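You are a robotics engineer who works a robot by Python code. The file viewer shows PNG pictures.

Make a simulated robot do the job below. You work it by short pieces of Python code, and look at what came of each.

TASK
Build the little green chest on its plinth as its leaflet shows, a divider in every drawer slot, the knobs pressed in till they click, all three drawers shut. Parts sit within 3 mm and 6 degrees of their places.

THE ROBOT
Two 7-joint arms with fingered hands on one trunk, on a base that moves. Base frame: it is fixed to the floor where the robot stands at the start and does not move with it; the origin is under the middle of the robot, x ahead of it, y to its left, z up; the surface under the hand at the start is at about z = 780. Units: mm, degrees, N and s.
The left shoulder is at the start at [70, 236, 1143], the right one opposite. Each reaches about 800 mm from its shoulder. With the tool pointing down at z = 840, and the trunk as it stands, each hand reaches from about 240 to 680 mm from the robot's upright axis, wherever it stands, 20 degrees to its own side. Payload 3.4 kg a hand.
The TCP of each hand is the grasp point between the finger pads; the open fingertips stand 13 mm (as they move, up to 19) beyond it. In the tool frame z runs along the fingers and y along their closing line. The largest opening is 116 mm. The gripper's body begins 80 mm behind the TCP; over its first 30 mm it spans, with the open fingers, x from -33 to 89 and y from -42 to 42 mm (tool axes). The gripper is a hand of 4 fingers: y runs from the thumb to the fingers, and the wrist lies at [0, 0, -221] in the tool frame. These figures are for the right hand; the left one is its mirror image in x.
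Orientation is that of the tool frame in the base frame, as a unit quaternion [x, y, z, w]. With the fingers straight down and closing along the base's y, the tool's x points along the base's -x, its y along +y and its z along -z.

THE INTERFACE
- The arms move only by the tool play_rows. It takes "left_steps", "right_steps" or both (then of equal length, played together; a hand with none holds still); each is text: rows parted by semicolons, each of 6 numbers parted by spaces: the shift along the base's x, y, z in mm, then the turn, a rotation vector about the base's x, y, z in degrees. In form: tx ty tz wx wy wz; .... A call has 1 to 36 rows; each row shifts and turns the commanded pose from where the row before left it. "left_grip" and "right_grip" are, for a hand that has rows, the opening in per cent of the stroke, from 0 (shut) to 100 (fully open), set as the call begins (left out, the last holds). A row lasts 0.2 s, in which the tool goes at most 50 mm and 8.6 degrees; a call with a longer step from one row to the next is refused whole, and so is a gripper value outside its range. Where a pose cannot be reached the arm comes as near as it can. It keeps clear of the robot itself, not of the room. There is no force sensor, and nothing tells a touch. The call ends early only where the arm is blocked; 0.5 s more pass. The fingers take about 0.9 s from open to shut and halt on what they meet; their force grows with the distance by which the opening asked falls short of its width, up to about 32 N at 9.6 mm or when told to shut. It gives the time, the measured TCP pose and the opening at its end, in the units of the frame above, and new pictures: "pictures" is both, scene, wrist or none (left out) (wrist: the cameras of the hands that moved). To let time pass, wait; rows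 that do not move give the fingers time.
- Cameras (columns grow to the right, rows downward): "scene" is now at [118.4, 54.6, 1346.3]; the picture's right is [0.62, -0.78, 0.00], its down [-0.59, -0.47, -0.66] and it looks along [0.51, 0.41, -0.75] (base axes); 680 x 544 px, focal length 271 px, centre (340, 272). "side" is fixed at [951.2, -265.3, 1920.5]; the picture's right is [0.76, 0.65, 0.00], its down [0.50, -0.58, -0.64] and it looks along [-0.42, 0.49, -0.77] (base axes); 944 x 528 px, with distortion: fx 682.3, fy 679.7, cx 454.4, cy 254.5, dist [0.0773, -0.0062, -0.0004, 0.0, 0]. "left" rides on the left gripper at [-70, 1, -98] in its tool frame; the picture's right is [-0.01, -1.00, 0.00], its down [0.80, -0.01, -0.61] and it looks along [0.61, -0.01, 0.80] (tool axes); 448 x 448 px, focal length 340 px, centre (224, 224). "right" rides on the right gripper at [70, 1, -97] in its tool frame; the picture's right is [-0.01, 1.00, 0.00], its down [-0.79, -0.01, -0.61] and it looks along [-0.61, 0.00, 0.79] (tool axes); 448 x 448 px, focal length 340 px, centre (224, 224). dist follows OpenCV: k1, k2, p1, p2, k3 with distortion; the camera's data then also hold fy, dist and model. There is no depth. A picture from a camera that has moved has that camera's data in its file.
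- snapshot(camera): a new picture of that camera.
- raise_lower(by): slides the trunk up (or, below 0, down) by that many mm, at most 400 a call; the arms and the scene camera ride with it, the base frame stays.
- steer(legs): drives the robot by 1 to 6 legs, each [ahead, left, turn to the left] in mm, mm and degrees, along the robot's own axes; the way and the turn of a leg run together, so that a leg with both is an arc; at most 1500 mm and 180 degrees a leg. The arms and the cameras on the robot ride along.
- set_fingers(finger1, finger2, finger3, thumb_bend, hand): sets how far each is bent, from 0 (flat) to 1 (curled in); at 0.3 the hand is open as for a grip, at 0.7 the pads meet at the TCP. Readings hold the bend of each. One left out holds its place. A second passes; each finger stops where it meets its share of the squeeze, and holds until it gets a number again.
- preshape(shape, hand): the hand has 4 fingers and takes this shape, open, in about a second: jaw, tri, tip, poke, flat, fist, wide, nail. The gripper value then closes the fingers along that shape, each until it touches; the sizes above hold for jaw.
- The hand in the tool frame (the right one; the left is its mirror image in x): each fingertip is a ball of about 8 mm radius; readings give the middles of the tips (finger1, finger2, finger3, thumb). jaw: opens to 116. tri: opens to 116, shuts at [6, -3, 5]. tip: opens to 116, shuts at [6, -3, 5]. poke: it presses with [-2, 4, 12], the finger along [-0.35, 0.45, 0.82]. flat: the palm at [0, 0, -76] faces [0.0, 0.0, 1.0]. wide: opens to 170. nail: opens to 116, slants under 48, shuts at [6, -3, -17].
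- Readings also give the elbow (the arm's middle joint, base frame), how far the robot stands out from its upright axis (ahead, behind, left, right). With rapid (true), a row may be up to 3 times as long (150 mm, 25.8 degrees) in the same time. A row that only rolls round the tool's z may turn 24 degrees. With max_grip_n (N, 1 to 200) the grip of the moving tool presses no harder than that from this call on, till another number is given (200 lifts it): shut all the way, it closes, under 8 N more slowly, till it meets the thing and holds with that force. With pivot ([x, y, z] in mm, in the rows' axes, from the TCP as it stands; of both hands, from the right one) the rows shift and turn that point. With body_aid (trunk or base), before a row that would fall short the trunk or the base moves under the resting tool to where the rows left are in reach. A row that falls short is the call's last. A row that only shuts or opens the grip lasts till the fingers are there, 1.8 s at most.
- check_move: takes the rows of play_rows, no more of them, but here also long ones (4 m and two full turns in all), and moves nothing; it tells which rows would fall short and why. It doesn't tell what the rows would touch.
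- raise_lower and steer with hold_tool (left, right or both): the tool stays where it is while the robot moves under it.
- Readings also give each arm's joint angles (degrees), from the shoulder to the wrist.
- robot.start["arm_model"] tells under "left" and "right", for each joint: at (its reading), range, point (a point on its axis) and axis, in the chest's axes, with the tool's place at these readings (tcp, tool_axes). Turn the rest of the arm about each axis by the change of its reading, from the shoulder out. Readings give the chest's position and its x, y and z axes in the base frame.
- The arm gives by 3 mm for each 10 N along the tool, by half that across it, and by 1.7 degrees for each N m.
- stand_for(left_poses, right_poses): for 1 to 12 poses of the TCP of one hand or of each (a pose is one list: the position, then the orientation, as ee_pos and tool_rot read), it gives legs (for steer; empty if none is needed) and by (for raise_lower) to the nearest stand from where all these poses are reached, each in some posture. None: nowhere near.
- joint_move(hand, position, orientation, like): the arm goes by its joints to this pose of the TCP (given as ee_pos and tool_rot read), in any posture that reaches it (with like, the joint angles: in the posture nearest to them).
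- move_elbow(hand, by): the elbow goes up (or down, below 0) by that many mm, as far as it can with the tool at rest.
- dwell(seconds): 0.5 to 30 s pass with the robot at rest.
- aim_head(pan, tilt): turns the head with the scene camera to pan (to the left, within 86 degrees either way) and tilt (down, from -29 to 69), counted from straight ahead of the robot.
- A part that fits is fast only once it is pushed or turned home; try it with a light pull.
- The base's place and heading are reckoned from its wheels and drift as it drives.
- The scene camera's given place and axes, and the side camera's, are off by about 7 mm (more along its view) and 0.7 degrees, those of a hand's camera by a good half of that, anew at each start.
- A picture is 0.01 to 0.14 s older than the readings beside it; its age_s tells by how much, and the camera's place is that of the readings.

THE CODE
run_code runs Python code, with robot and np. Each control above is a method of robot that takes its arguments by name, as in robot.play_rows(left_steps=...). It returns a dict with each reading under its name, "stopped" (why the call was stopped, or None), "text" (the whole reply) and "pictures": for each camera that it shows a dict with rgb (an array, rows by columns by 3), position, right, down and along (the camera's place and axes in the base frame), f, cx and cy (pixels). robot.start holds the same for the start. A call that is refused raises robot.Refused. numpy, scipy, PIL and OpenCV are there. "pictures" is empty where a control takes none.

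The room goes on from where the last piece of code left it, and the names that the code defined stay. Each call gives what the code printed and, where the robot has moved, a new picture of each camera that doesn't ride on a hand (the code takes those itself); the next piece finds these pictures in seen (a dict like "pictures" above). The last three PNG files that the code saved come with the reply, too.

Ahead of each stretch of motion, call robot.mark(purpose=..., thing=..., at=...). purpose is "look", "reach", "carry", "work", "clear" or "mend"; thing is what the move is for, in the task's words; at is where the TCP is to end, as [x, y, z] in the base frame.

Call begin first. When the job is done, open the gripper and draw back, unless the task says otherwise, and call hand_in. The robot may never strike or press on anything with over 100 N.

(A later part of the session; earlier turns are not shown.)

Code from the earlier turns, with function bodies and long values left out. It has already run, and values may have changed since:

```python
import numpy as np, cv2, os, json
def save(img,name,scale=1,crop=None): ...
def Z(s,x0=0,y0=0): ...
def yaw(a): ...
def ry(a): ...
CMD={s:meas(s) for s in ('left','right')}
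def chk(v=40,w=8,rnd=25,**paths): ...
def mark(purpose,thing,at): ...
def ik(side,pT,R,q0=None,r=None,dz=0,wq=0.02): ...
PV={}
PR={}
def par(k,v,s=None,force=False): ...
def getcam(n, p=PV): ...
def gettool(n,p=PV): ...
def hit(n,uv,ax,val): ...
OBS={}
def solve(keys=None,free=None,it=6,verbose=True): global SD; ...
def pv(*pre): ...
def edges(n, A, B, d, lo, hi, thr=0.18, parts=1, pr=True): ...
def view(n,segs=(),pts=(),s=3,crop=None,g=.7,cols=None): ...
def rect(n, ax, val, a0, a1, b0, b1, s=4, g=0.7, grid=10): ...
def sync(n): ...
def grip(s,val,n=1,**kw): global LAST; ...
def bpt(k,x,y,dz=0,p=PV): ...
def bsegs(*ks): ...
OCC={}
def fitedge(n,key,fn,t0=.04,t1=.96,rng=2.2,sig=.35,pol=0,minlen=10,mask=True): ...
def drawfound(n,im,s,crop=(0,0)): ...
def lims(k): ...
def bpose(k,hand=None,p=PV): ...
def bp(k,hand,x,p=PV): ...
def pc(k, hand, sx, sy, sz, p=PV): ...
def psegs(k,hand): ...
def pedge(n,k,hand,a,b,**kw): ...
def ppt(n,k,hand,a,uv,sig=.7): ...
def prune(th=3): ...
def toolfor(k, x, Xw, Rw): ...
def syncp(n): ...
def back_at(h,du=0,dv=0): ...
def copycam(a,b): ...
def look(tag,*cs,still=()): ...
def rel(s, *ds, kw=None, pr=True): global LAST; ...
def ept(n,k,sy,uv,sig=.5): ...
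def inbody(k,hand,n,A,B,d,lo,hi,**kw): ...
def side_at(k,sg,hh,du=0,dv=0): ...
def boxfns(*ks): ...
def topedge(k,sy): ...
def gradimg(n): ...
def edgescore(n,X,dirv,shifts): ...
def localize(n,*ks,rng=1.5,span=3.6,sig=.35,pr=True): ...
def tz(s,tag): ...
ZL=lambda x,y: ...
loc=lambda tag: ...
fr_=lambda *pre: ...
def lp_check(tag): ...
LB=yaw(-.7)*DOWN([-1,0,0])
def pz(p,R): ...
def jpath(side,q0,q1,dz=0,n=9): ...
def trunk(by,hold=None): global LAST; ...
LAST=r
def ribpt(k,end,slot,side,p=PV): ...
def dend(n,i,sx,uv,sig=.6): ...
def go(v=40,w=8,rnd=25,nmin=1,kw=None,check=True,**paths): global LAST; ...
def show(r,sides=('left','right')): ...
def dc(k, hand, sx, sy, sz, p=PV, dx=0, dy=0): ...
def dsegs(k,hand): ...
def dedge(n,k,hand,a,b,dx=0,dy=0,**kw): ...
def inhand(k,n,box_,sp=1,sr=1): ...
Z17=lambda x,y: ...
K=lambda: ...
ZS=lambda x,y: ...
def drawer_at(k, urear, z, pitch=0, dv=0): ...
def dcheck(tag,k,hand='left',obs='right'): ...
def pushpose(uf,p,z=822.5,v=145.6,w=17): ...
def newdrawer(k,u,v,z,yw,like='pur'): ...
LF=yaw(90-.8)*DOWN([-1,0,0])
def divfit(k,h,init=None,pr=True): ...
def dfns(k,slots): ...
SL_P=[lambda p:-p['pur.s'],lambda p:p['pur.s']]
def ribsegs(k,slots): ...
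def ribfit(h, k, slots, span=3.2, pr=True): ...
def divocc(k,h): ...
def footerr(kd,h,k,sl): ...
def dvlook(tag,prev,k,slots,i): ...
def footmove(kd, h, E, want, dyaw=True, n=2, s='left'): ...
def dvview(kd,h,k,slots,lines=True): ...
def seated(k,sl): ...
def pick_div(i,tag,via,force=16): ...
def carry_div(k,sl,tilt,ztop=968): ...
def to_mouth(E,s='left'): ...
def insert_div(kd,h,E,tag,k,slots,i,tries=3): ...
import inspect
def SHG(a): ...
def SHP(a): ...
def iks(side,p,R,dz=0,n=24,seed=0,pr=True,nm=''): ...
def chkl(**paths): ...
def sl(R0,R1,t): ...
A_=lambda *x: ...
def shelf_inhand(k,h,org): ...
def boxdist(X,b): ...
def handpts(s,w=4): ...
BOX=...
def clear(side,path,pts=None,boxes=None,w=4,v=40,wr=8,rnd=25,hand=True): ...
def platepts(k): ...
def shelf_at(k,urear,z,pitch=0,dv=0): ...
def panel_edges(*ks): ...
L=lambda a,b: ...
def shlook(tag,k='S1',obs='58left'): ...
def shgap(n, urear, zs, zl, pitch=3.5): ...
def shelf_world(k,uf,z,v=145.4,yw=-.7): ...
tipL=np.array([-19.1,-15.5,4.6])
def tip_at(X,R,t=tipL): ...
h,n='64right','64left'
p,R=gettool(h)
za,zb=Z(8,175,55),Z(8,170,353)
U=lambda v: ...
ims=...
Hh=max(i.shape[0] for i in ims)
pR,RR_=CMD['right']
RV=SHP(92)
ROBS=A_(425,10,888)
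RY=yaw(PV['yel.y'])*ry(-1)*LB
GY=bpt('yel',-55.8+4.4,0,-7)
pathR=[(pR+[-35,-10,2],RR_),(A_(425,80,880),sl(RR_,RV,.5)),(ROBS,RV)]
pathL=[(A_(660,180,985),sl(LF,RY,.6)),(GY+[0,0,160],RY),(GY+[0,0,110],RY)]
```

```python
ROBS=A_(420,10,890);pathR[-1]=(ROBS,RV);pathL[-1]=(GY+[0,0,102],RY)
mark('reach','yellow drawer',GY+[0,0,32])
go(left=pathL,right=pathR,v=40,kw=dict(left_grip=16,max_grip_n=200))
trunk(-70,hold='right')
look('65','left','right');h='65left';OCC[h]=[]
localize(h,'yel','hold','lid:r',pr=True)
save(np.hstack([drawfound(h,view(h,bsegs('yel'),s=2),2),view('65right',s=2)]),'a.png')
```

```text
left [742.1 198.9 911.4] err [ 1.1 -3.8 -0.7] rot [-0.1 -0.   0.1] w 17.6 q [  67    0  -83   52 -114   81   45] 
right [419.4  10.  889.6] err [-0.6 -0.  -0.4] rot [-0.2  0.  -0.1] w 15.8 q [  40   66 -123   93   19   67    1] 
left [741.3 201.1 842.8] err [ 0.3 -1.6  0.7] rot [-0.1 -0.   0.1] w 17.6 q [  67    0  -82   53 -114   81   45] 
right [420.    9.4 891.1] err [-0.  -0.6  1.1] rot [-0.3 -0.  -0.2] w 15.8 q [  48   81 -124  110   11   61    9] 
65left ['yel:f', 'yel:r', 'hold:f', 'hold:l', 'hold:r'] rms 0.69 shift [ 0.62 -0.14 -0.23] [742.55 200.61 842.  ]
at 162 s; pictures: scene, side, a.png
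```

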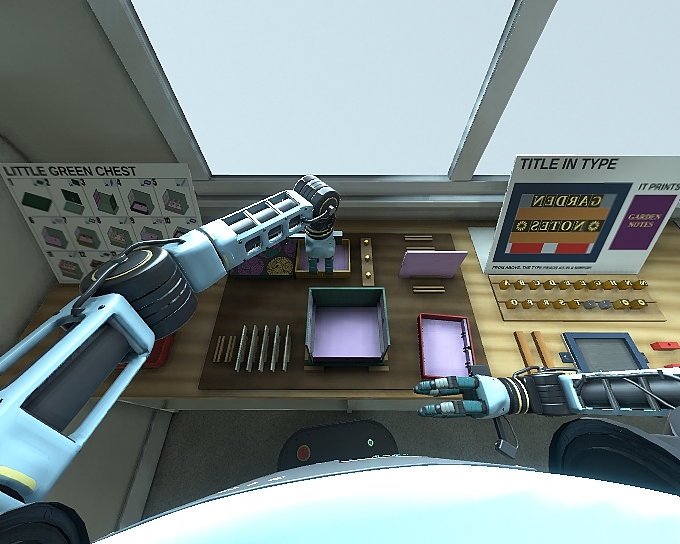

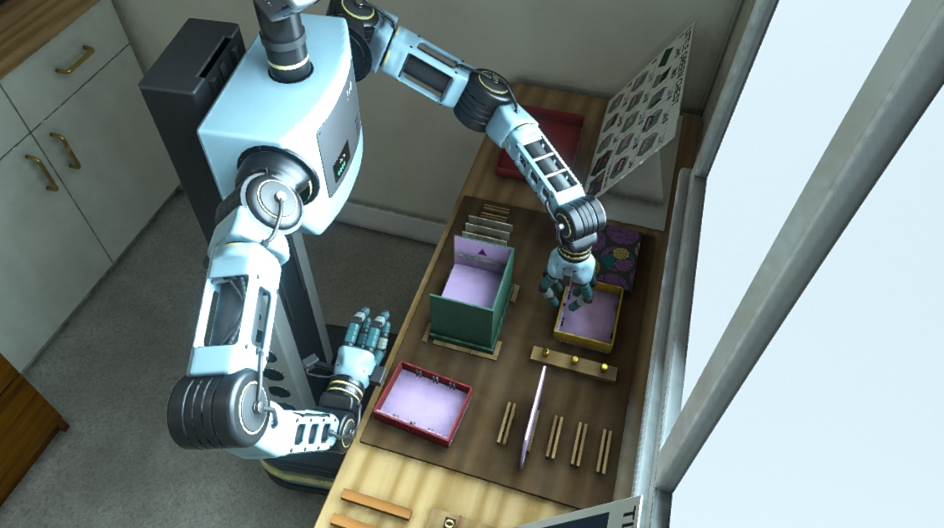

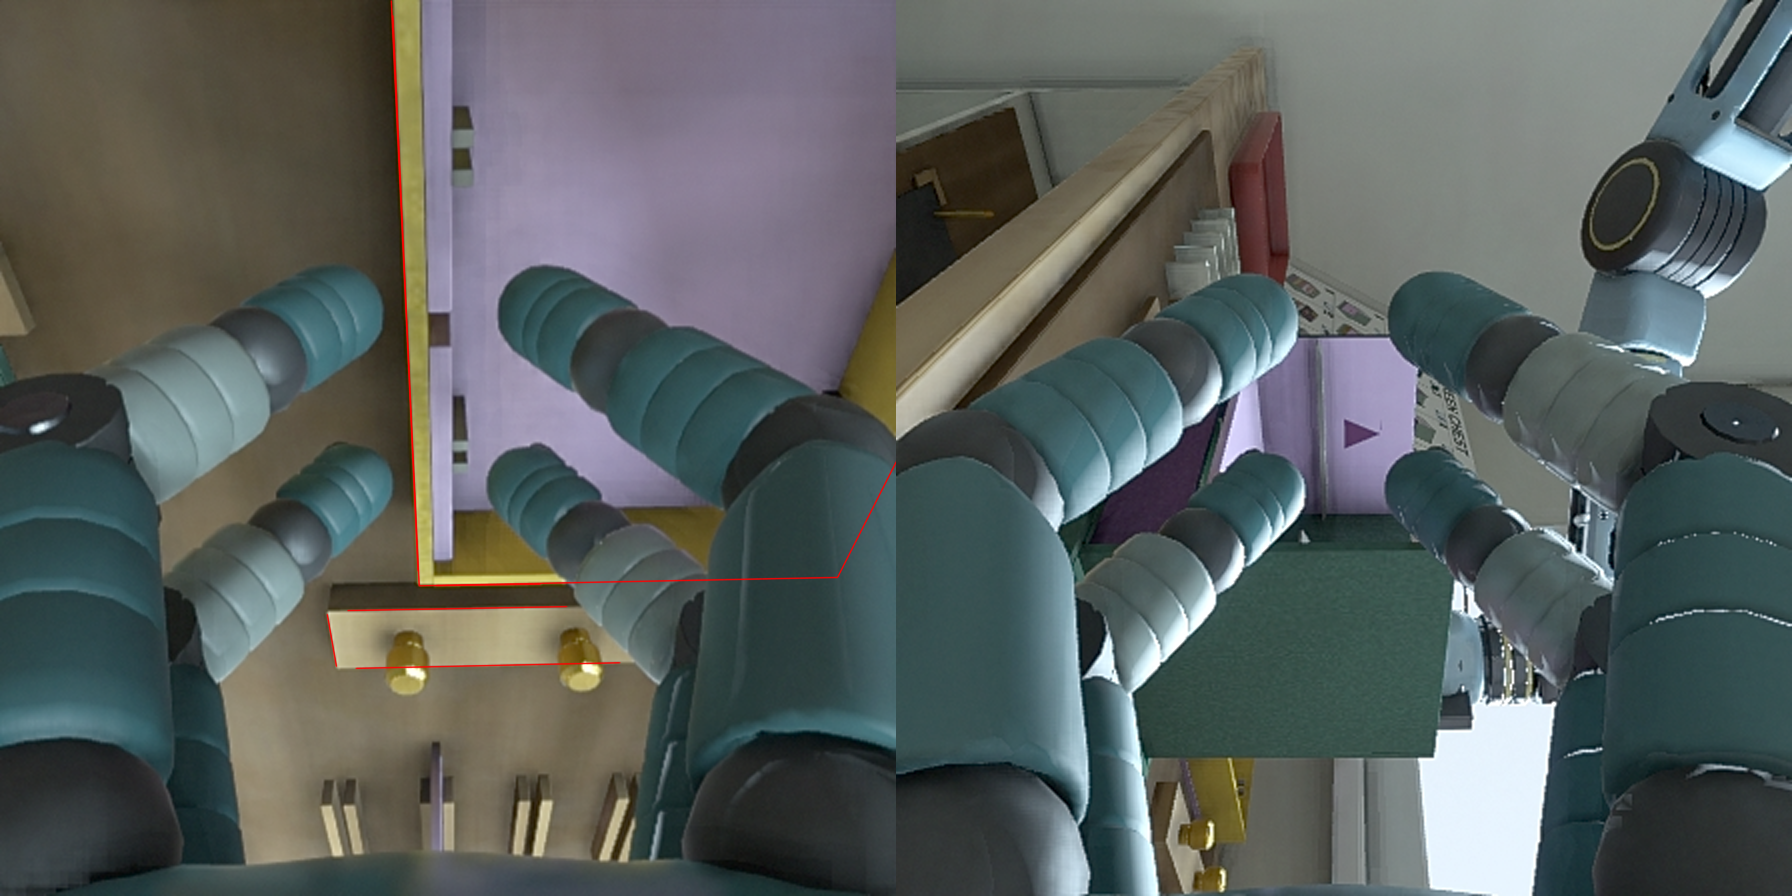

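```python
save(rect(h,'z',810.6,120,290,725,775,s=10),'a.png')
edges(h,[746.2,235,810.6],[748.3,235,810.6],[0,1,0],-12,12,thr=.25)
edges(h,[745.6,169,810.6],[747.7,169,810.6],[0,1,0],-12,12,thr=.25)
edges(h,[742,202,810.6],[744.5,202,810.6],[0,1,0],-12,12,thr=.25)
edges(h,[736.8,210,817.1],[737.3,260,817.1],[1,0,0],-4,8,thr=.25)
edges(h,[736.8,210,810.6],[737.0,225,810.6],[1,0,0],5,14,thr=.25)
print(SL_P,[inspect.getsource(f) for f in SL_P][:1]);pv('rib.','P2.')
```

```text
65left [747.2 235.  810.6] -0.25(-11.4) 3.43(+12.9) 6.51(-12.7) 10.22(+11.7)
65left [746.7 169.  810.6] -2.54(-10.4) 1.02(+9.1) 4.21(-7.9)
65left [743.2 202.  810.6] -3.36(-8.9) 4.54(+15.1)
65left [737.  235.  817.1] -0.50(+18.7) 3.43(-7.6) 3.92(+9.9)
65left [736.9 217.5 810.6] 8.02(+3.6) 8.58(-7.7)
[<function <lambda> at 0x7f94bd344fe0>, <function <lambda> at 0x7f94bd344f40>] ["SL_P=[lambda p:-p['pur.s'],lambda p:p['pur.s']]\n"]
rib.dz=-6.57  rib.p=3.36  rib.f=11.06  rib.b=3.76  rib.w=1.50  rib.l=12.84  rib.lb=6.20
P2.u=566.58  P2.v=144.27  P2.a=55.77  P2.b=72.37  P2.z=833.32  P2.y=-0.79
at 162 s; pictures: a.png
```

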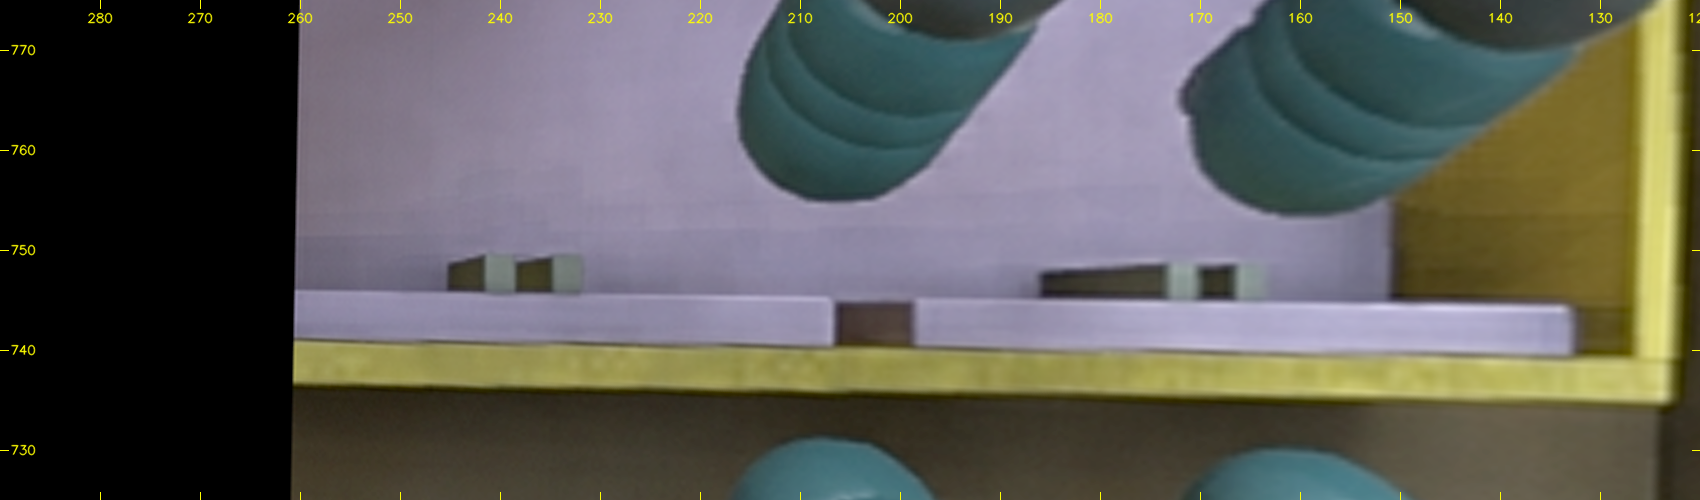

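```python
par('yel.s',34.2,.3);SL_Y=[lambda p:-p['yel.s'],lambda p:p['yel.s']]
sync(h);GY=A_(740.7,202.5,810.1);d=GY-CMD['left'][0];print(d)
mark('reach','yellow drawer',GY)
rel('left',(d[0]*.5,d[1]*.5,-6),(d[0]*.5,d[1]*.5,-10),(0,0,(d[2]+16)*.65),(0,0,(d[2]+16)*.35),kw=dict(right_steps='; '.join(['0 0 0 0 0 0']*4),right_grip=50))
look('66','left');h='66left';OCC[h]=[];localize(h,'yel','hold','lid:r',pr=True)
save(drawfound(h,view(h,bsegs('yel'),s=2),2),'a.png')
```

```text
[ -1.85   1.89 -31.9 ]
left [740.7 200.2 809.7] err [ 0.  -2.3 -0.4] rot [-0.  -0.  -0.2] w 17.6 q [  64   -2  -84   47 -115   77   43] 
66left ['yel:f', 'yel:r', 'hold:f', 'hold:l', 'hold:r'] rms 0.72 shift [ 0.24 -0.05 -0.56] [741.37 200.2  808.67]
at 163 s; pictures: scene, side, a.png
```

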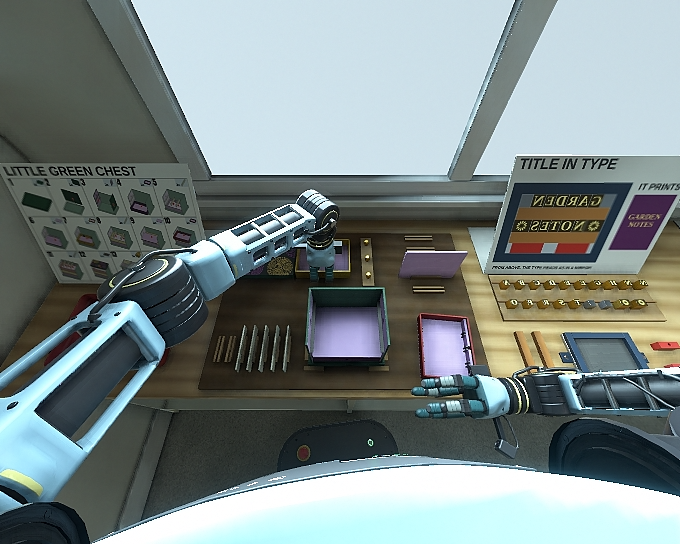

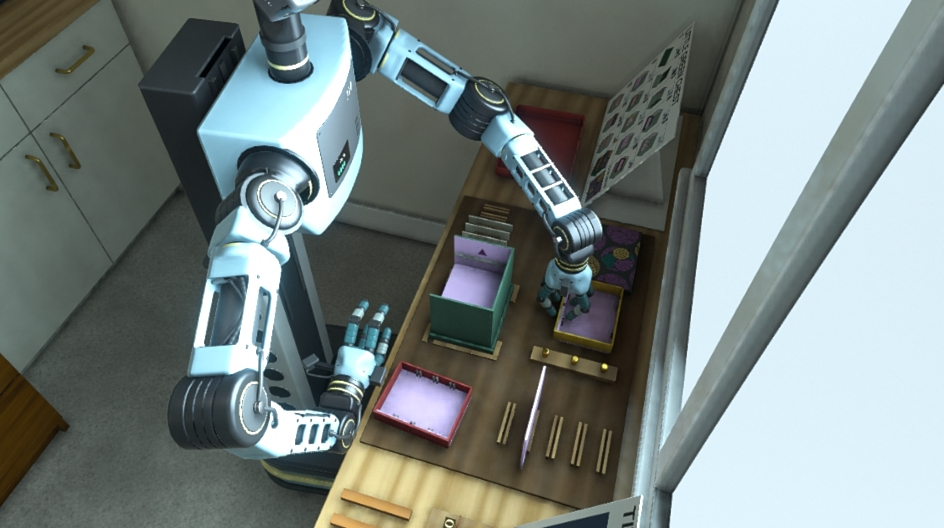

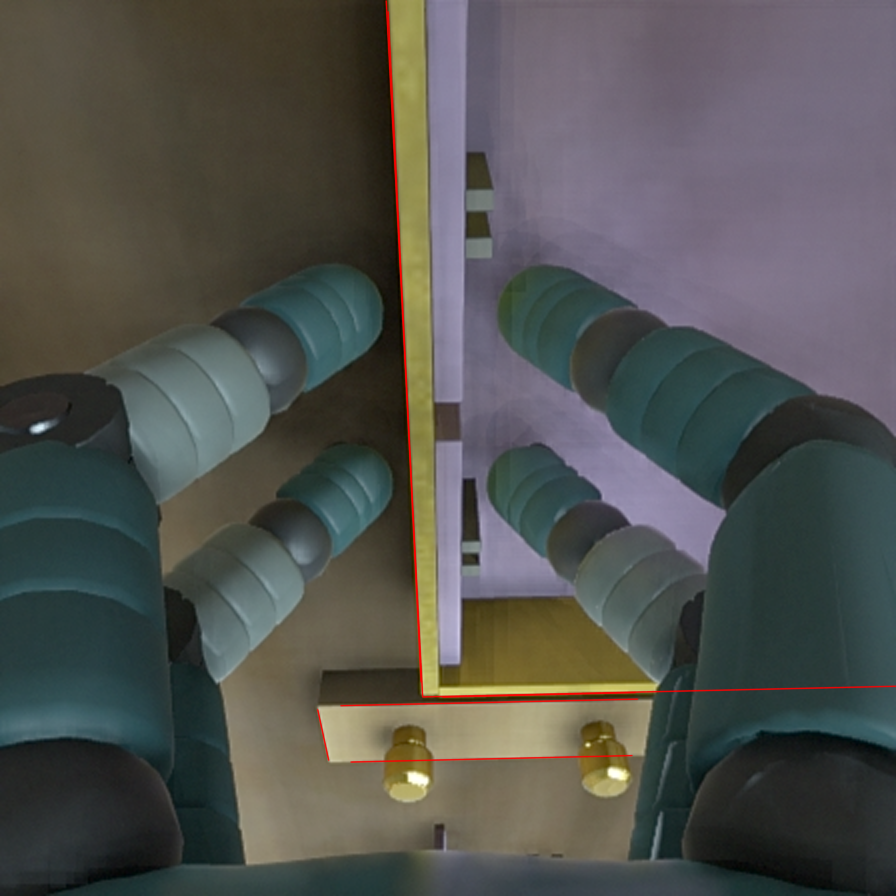

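```python
sync(h);rel('left',(-.6,2.2,.8))
grip('left',0,max_grip_n=200)
look('67','left');h='67left';OCC[h]=[];localize(h,'hold',pr=True)
p,R=gettool(h);inhand('Y1',h,'yel',sp=2,sr=2)
def dr_own(k,h,slots,pr=True):
    # the held drawer's front wall, strip, ribs and far side in the holding hand's own camera
    a=PV['pur.a'];b=PV['pur.b'];B=lambda x,y,z:(lambda p:bp(k,h,[x,y,z],p))
    F={'front':((-a,60,0),(-a,-68,0)),'wall':((-a+PV['DR.wall'],60,0),(-a+PV['DR.wall'],-60,0)),'stripL':((-a+PV['DR.strip'],42,PV['DR.sz']),(-a+PV['DR.strip'],62,PV['DR.sz'])),
       'stripR':((-a+PV['DR.strip'],-42,PV['DR.sz']),(-a+PV['DR.strip'],-62,PV['DR.sz'])),'side':((-a+2,-b,0),(25,-b,0)),'floor':((-a+14,-b+PV['DR.side'],PV['DR.fl']),(0,-b+PV['DR.side'],PV['DR.fl'])),
       'notchL':((-a+4.4,4,PV['DR.sz']),(-a+8.3,4,PV['DR.sz'])),'notchR':((-a+4.4,-4,PV['DR.sz']),(-a+8.3,-4,PV['DR.sz']))}
    for e in(-1,1): F[f'rib{e}']=((-a+PV['DR.strip']+.4,slots[-1](PV)+e*PV['rib.p']-PV['rib.w'],PV['rib.dz']),(-a+PV['rib.l']-.4,slots[-1](PV)+e*PV['rib.p']-PV['rib.w'],PV['rib.dz']))
    for rg in (4,2,1.3):
        for nm,(A,C) in F.items(): fitedge(h,k+'('+nm,lambda p,A=A,C=C:(bp(k,h,A,p),bp(k,h,C,p)),rng=rg,minlen=3)
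        solve([q for q in OBS if q[0]==h and q[1].startswith(k+'(')],fr_(k+'.'),verbose=False)
    if pr: print(k,bpose(k)[0],np.array([PV[f'{k}.r{i}'] for i in range(3)]),[(q[1][len(k)+1:],float(np.abs(OBS[q](PV)).max().round(1))) for q in OBS if q[0]==h and q[1].startswith(k+'(')])
print(bpose('Y1')[0]);dr_own('Y1',h,SL_Y)
for c in ((-1,-1,1),(-1,1,1),(1,-1,1),(1,1,1)): print(c,dc('Y1',h,*c))
save(drawfound(h,view(h,dsegs('Y1',h),s=2),2),'a.png')
```

```text
left [741.  204.8 809.6] err [0.2 2.4 0.1] rot [-0.  -0.  -0.1] w 17.6 q [  64   -2  -84   48 -115   77   42] 
left [740.8 204.7 809.2] err [ 0.1  2.3 -0.3] rot [-0.  -0.  -0.3] w 3.5 q [  64   -2  -84   48 -115   77   42] 
[[-19.3, 10.7, 3.6], [18.7, 9.4, 3.8], [19.5, -7.6, 4.4], [-17.9, -6.6, 4.1]]
67left ['hold:f', 'hold:l', 'hold:r'] rms 0.45 shift [ 0.86 -0.12 -0.49] [742.3  204.72 808.79]
[  1.48 -50.32  -7.46]
Y1 [  0.45 -50.37  -9.72] [ 1.36 -0.91 -0.59] [('front', 0.5), ('wall', 1.5), ('stripL', 0.7), ('stripR', 0.3), ('side', 5.0), ('floor', 3.5), ('notchL', 0.5), ('notchR', 0.5), ('rib-1', 0.9), ('rib1', 0.7)]
(-1, -1, 1) [737.36 131.37 787.02]
(-1, 1, 1) [737.27 276.01 789.23]
(1, -1, 1) [849.13 131.4  789.7 ]
(1, 1, 1) [849.04 276.04 791.9 ]
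at 165 s; pictures: scene, side, a.png
```

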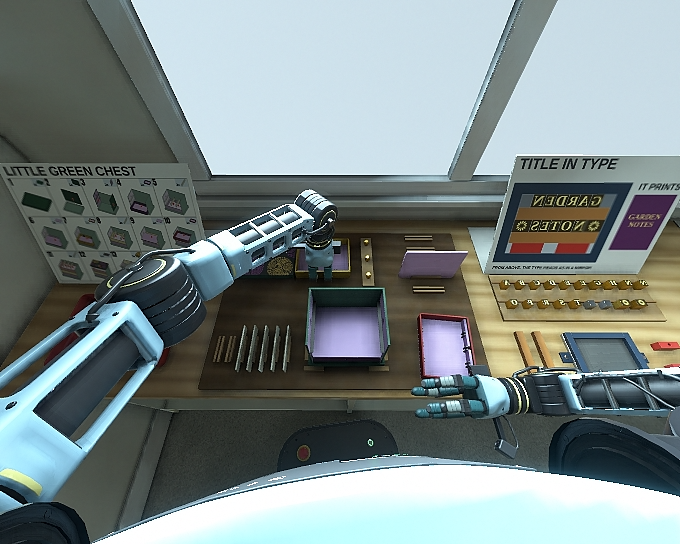

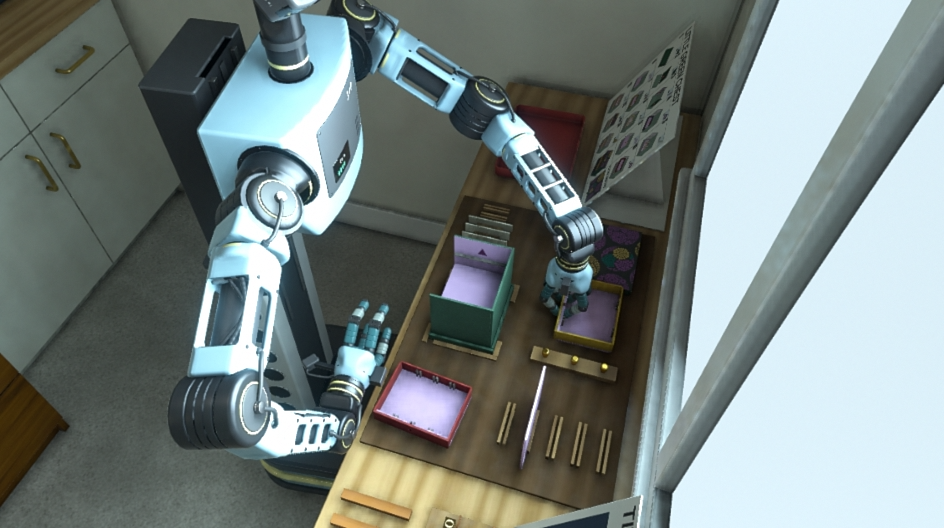

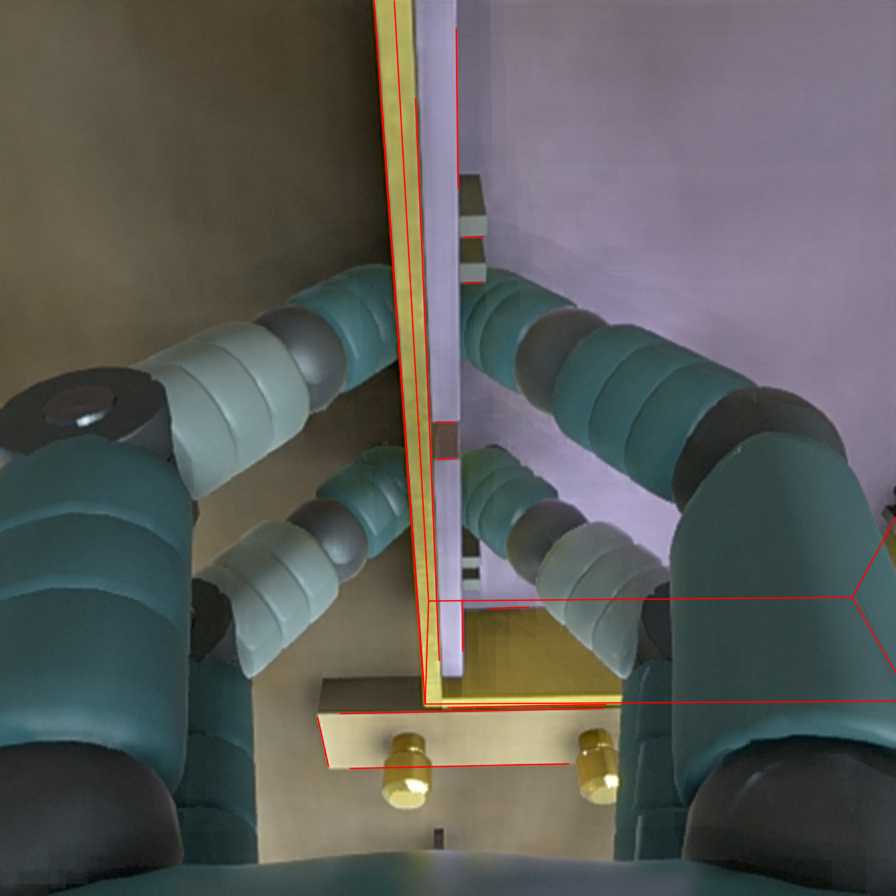

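```python
for q in [q for q in OBS if q[0]==h and q[1].startswith('Y1(')]: del OBS[q]
inhand('Y1',h,'yel',sp=1.5,sr=2);PV['Y1.p1']=-50.6;PR['Y1.p1']=(-50.6,.5);PR['Y1.p0']=(PV['Y1.p0']+.3,1);sync(h)
SHZ=842.0
T,RT1=drawer_at('Y1',496,SHZ+1,0);print(T,RT1.apply([0,0,-221]))
p0,R0=CMD['left']
r=chkl(left=[(p0+[0,0,70],R0),(A_(700,320,885),R0),(A_(420,320,875),RT1),(A_(385,250,868),RT1),(T,RT1)])
print(robot.stand_for(left_poses=[pz(T,RT1)]))
print(robot.stand_for(left_poses=[pz(T+[0,0,39],RT1)]))
print(LAST['chest position'])
```

```text
[389.69 149.31 864.59] [ -3.6    0.86 220.97]
left hand would fall short: row 3, 4, 5 (row 3: joint 4 at its end (1 is at the shoulder); short by 25.0 mm and 0.0 degrees; another posture of the arm reaches the last pose; with body_aid the robot looks for a place from which the rows are in reach)
left fingertips at the last pose, as now bent (base frame): [[279.0, 304.0, 862.0], [294.0, 269.0, 862.0], [311.0, 275.0, 863.0], [296.0, 309.0, 862.0]]
{'stopped': None, 'text': 'legs: []\nby: 0.0', 'legs': [], 'by': 0.0, 'pictures': {}}
{'stopped': None, 'text': 'legs: []\nby: 0.0', 'legs': [], 'by': 0.0, 'pictures': {}}
[136.2, 226.0, 1223.3]
at 165 s; pictures: scene, side
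```

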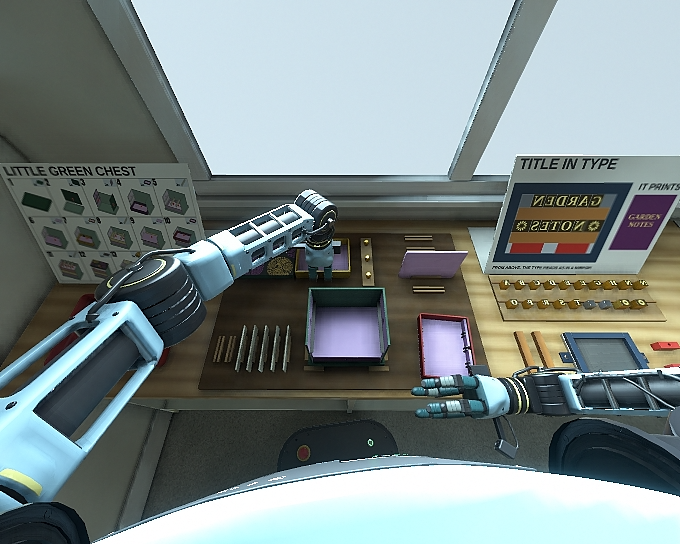

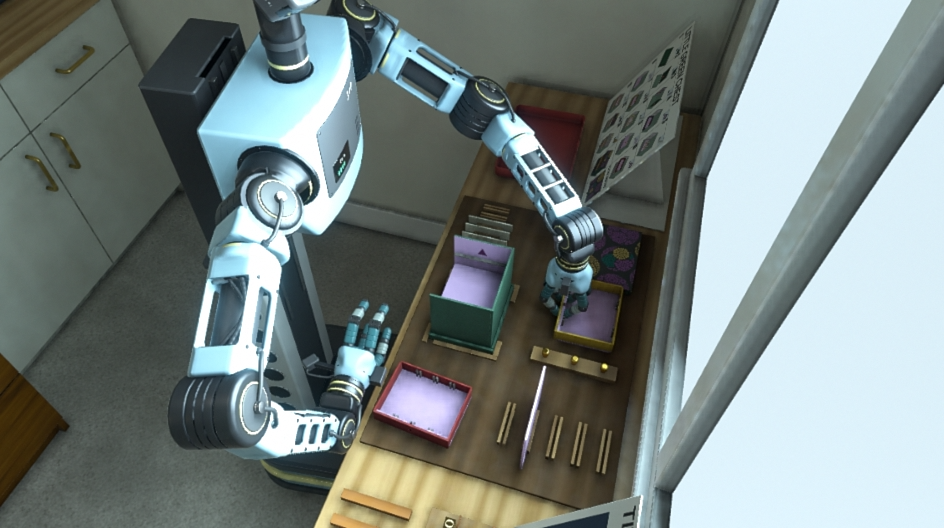

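```python
def drawerpts(k): return np.array([bp(k,None,[x*55.8,y*72.4,z]) for x in np.linspace(-1,1,5) for y in np.linspace(-1,1,7) for z in(0,-29.9)])
path=[(p0+[0,0,60],R0),(A_(700,190,972),R0),(A_(440,155,972),RT1),(A_(375,150,955),RT1),(T+[-8,0,30],RT1),(T,RT1)]
B={k:v for k,v in BOX.items() if k!='yel'};clear('left',path,drawerpts('Y1'),boxes=B,rnd=40);r=chk(left=path,rnd=40)
q=None
for p_,R_ in path: q,e,el=ik('left',p_,R_,q);print(np.round(q),round(e,1),np.round(el))
```

```text
17 rows {'cab': [(6, 17.0), (33, 6.7)], 'mat': [(0, 0.0), (9, 0.0)], 'lid': [(6, 0.0), (49, 0.0)], 'knobs': [(27, 1.4), (75, 0.0)]}
17 rows: left hand would fall short: row 14 (row 14: the arm would meet the robot's body; short by 11.0 mm and 0.0 degrees; another posture of the arm reaches the last pose; with body_aid the robot looks for a place from which the rows are in reach)
left fingertips at the last pose, as now bent (base frame): [[279.0, 304.0, 862.0], [294.0, 269.0, 862.0], [311.0, 275.0, 863.0], [296.0, 309.0, 862.0]]
[  69.    2.  -81.   56. -112.   84.   45.] 0.0 [ 512.  405. 1129.]
[  75.    8.  -76.   77. -108.   97.   58.] 0.0 [ 518.  436. 1161.]
[  66.   10.  -83.  129. -108.  107.  106.] 0.0 [ 502.  443. 1115.]
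[  62.    5.  -90.  135. -113.  108.  119.] 0.0 [ 496.  417. 1096.]
[  60.    8.  -99.  131. -123.   99.  114.] 0.0 [ 486.  433. 1082.]
[  59.   10. -103.  127. -126.   95.  111.] 0.0 [ 481.  439. 1076.]
at 165 s; pictures: scene, side
```

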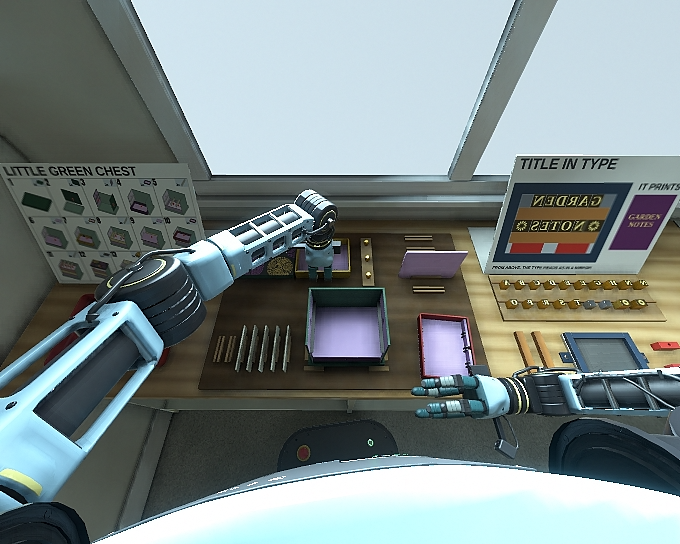

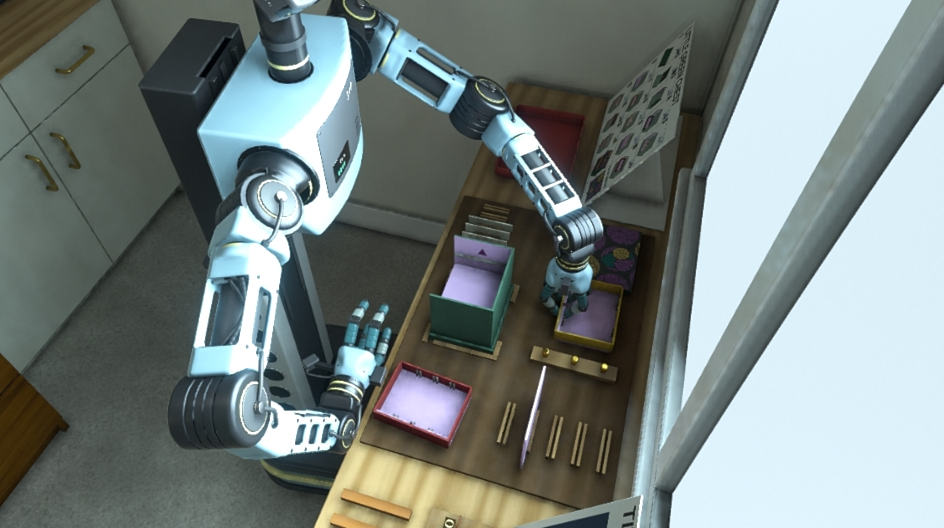

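```python
import io,contextlib,re
def quiet(f,*a,**k):
    with contextlib.redirect_stdout(io.StringIO()): return f(*a,**k)
for z in (965,935,905,865,830,795,760,725):
    us=[420,405,395,388,381,374,367,360]
    P=[(A_(650,170,max(z,850)),RT1),(A_(520,150,z),RT1)]+[(A_(u,149,z),RT1) for u in us]
    t=quiet(chkl,left=P)['text'].split('\n')[0];m=re.search(r'short: row (\d+)',t)
    print(z,'first fail u',us[int(m.group(1))-3] if m else None,t[:150] if m else '')
```

```text
965 first fail u 388 left hand would fall short: row 6, 7, 8, 9, 10 (row 6: the arm would meet the robot's body; short by 6.0 mm and 0.0 degrees; the last pose is in reach
935 first fail u 381 left hand would fall short: row 7, 8, 9, 10 (row 7: the arm would meet the robot's body; short by 8.0 mm and 0.0 degrees; the last pose is in reach wi
905 first fail u 381 left hand would fall short: row 7, 8, 9, 10 (row 7: the arm would meet the robot's body; short by 9.0 mm and 0.0 degrees; the last pose is in reach wi
865 first fail u 381 left hand would fall short: row 7, 8, 9, 10 (row 7: the arm would meet the robot's body; short by 9.0 mm and 0.0 degrees; the last pose is in reach wi
830 first fail u 381 left hand would fall short: row 7, 8, 9, 10 (row 7: the arm would meet the robot's body; short by 5.0 mm and 0.0 degrees; the last pose is in reach wi
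795 first fail u None 
760 first fail u None 
725 first fail u None
at 165 s; pictures: scene, side
```

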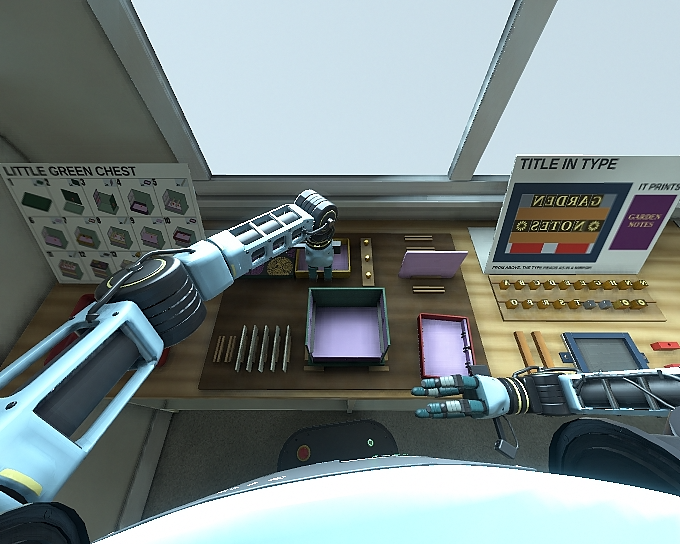

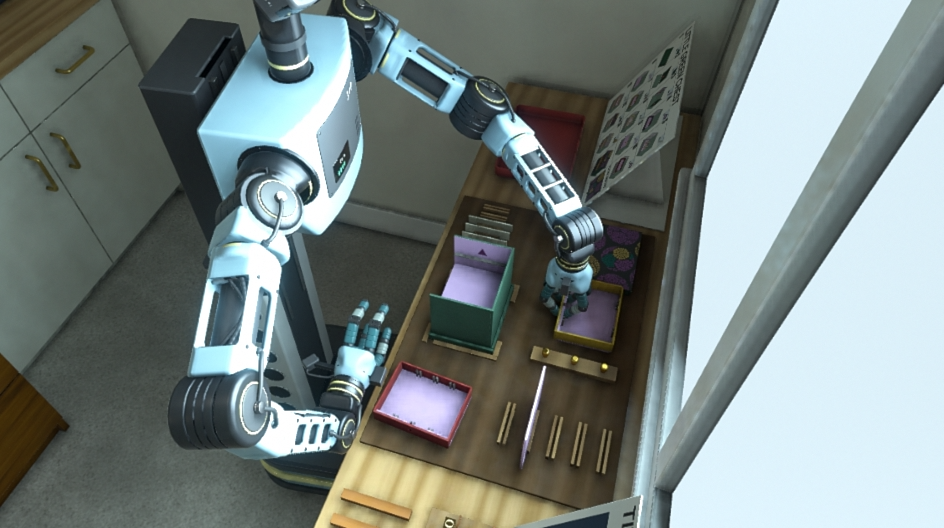

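```python
mark('carry','yellow drawer',T)
trunk(110,hold='right')
look('68','left','side');h='68left';OCC[h]=[];sync(h);p0,R0=CMD['left']
T0=T+[-4,0,0]
path=[(A_(690,335,905),R0),(A_(420,335,872),RT1),(A_(378,262,868),RT1),(T0+[-4,30,1],RT1),(T0,RT1)]
clear('left',path,drawerpts('Y1'),boxes=B,rnd=50);r=chk(left=path,rnd=50)
save(view(h,dsegs('Y1',h),s=2),'a.png')
```

```text
left [741.2 203.5 920. ] err [-1.1 -1.2  1.2] rot [ 0.1 -0.1 -0.2] w 3.5 q [  64   -2  -84   48 -115   77   42] 
right [420.3   9.2 889.3] err [ 0.3 -0.8 -0.7] rot [-0.2 -0.1 -0.1] w 57.4 q [  35   58 -122   80   22   72    0] 
17 rows {'cab': [(0, 12.0), (44, 2.6)], 'divs': [(33, 14.6), (55, 9.8)]}
17 rows: every row is in reach
left fingertips at the last pose, as now bent (base frame): [[277.0, 303.0, 861.0], [292.0, 268.0, 862.0], [309.0, 275.0, 862.0], [294.0, 310.0, 862.0]]
at 168 s; pictures: scene, side, a.png
```

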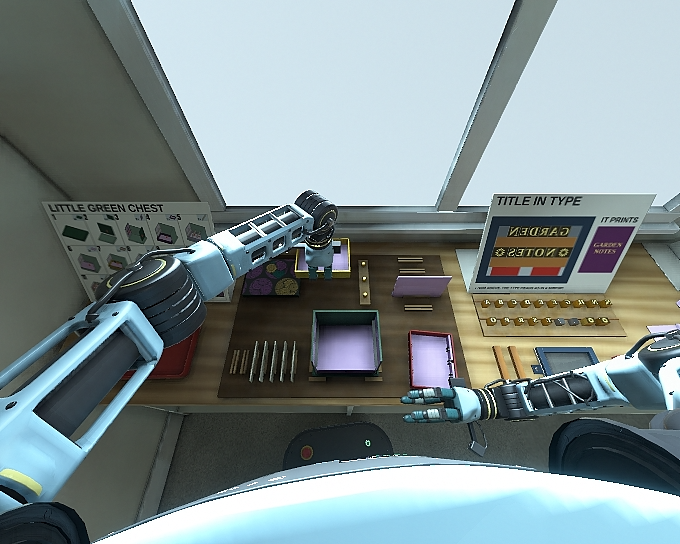

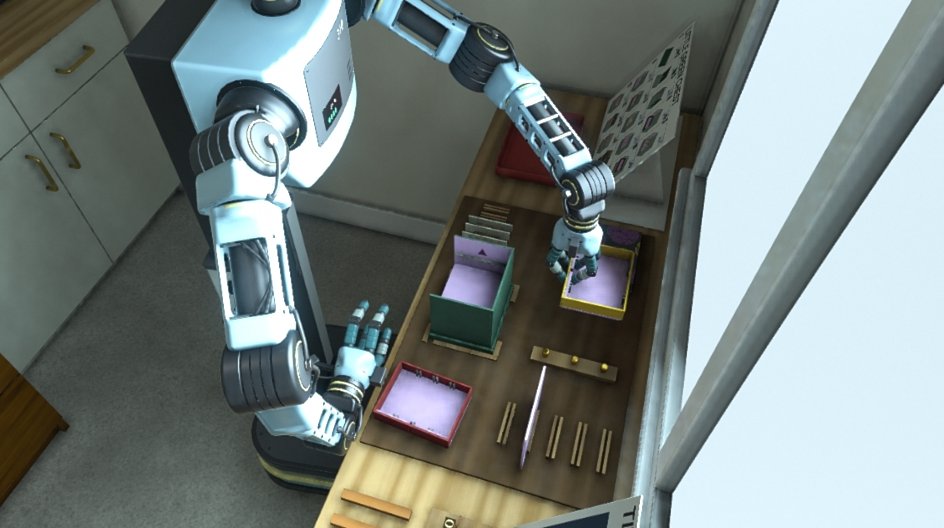

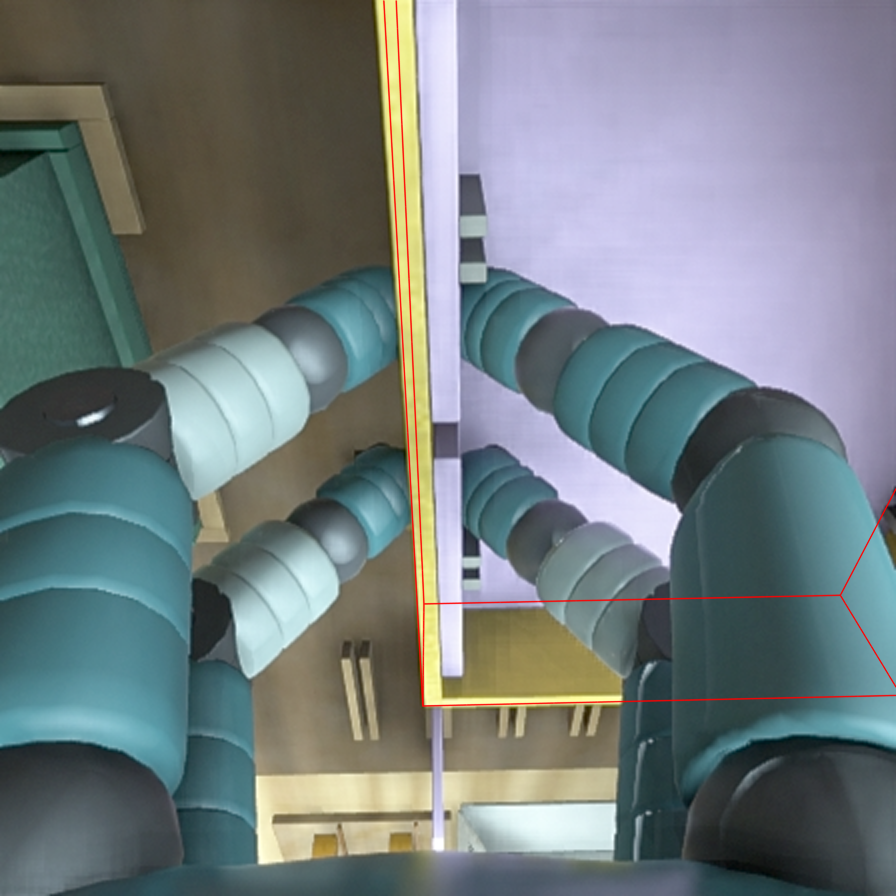

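```python
path=[(A_(690,335,905),R0),(A_(368,335,872),RT1),(T0+[-12,40,1],RT1),(T0,RT1)]
clear('left',path,drawerpts('Y1'),boxes=B,rnd=60)
go(left=path,rnd=60,v=40)
look('69','left','right','scene');hd,n='69left','69right'
save(np.hstack([view(n,dsegs('Y1',hd)+psegs('W1',None)+psegs('RP',None)+psegs('LP',None),s=2),view(n,s=2)]),'a.png')
```

```text
18 rows {'cab': [(10, 18.0), (44, 2.6)], 'divs': [(35, 15.6), (59, 10.1)]}
left [384.6 150.3 865.5] err [-1.1  1.   0.9] rot [ 0.2 -0.1 -0. ] w 3.5 q [  33   15 -100  113 -151   91   94]
at 172 s; pictures: scene, side, a.png
```

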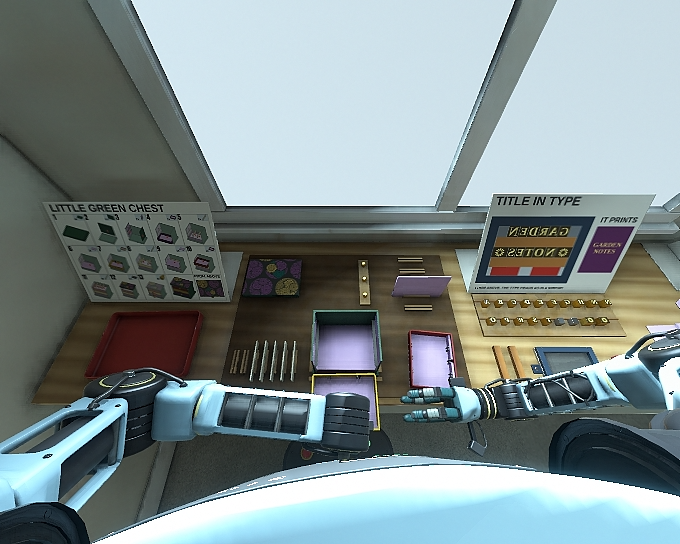

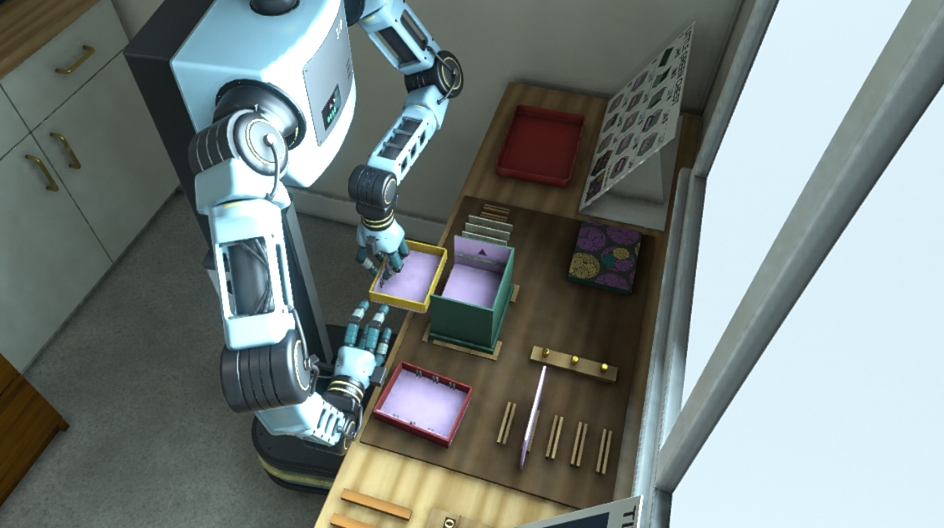

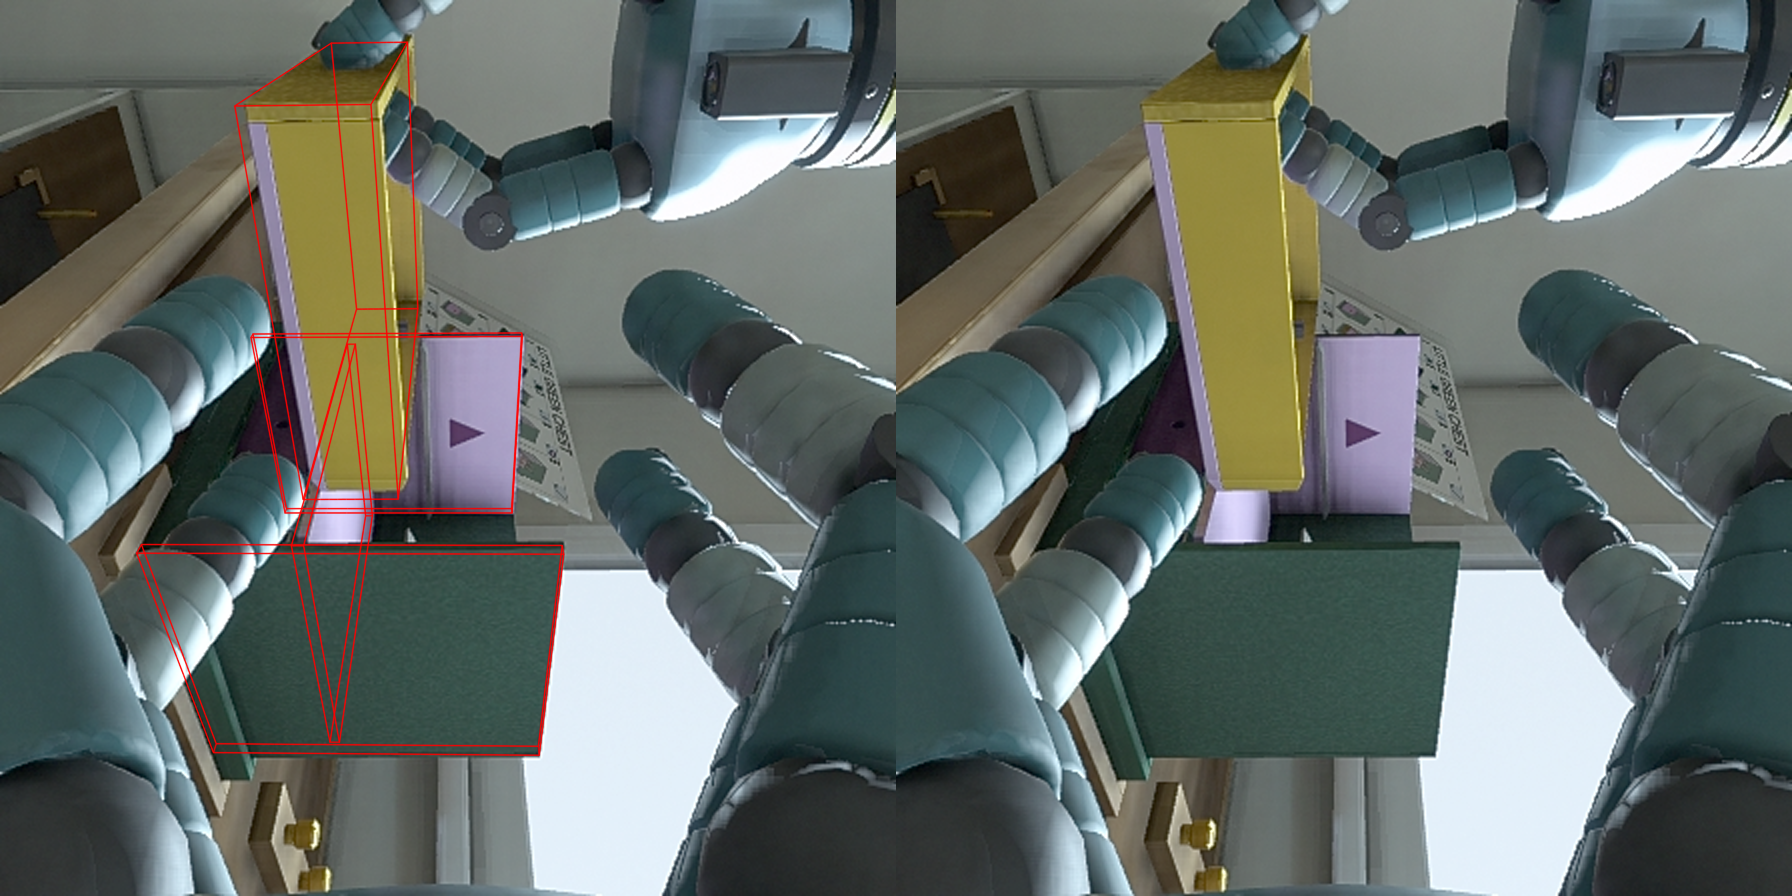

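```python
save(np.hstack([view(n,s=10,crop=(140,215,225,290),g=.6),view(n,s=10,crop=(180,135,230,210),g=.6)]),'a.png')
save(np.hstack([view(n,s=10,crop=(115,10,215,85),g=.7),view('69scene',s=7.5,crop=(295,335,395,435),g=.7)]),'b.png')
print(getcam(n)[0])
```

```text
[352.73 -87.78 891.63]
at 172 s; pictures: a.png, b.png
```

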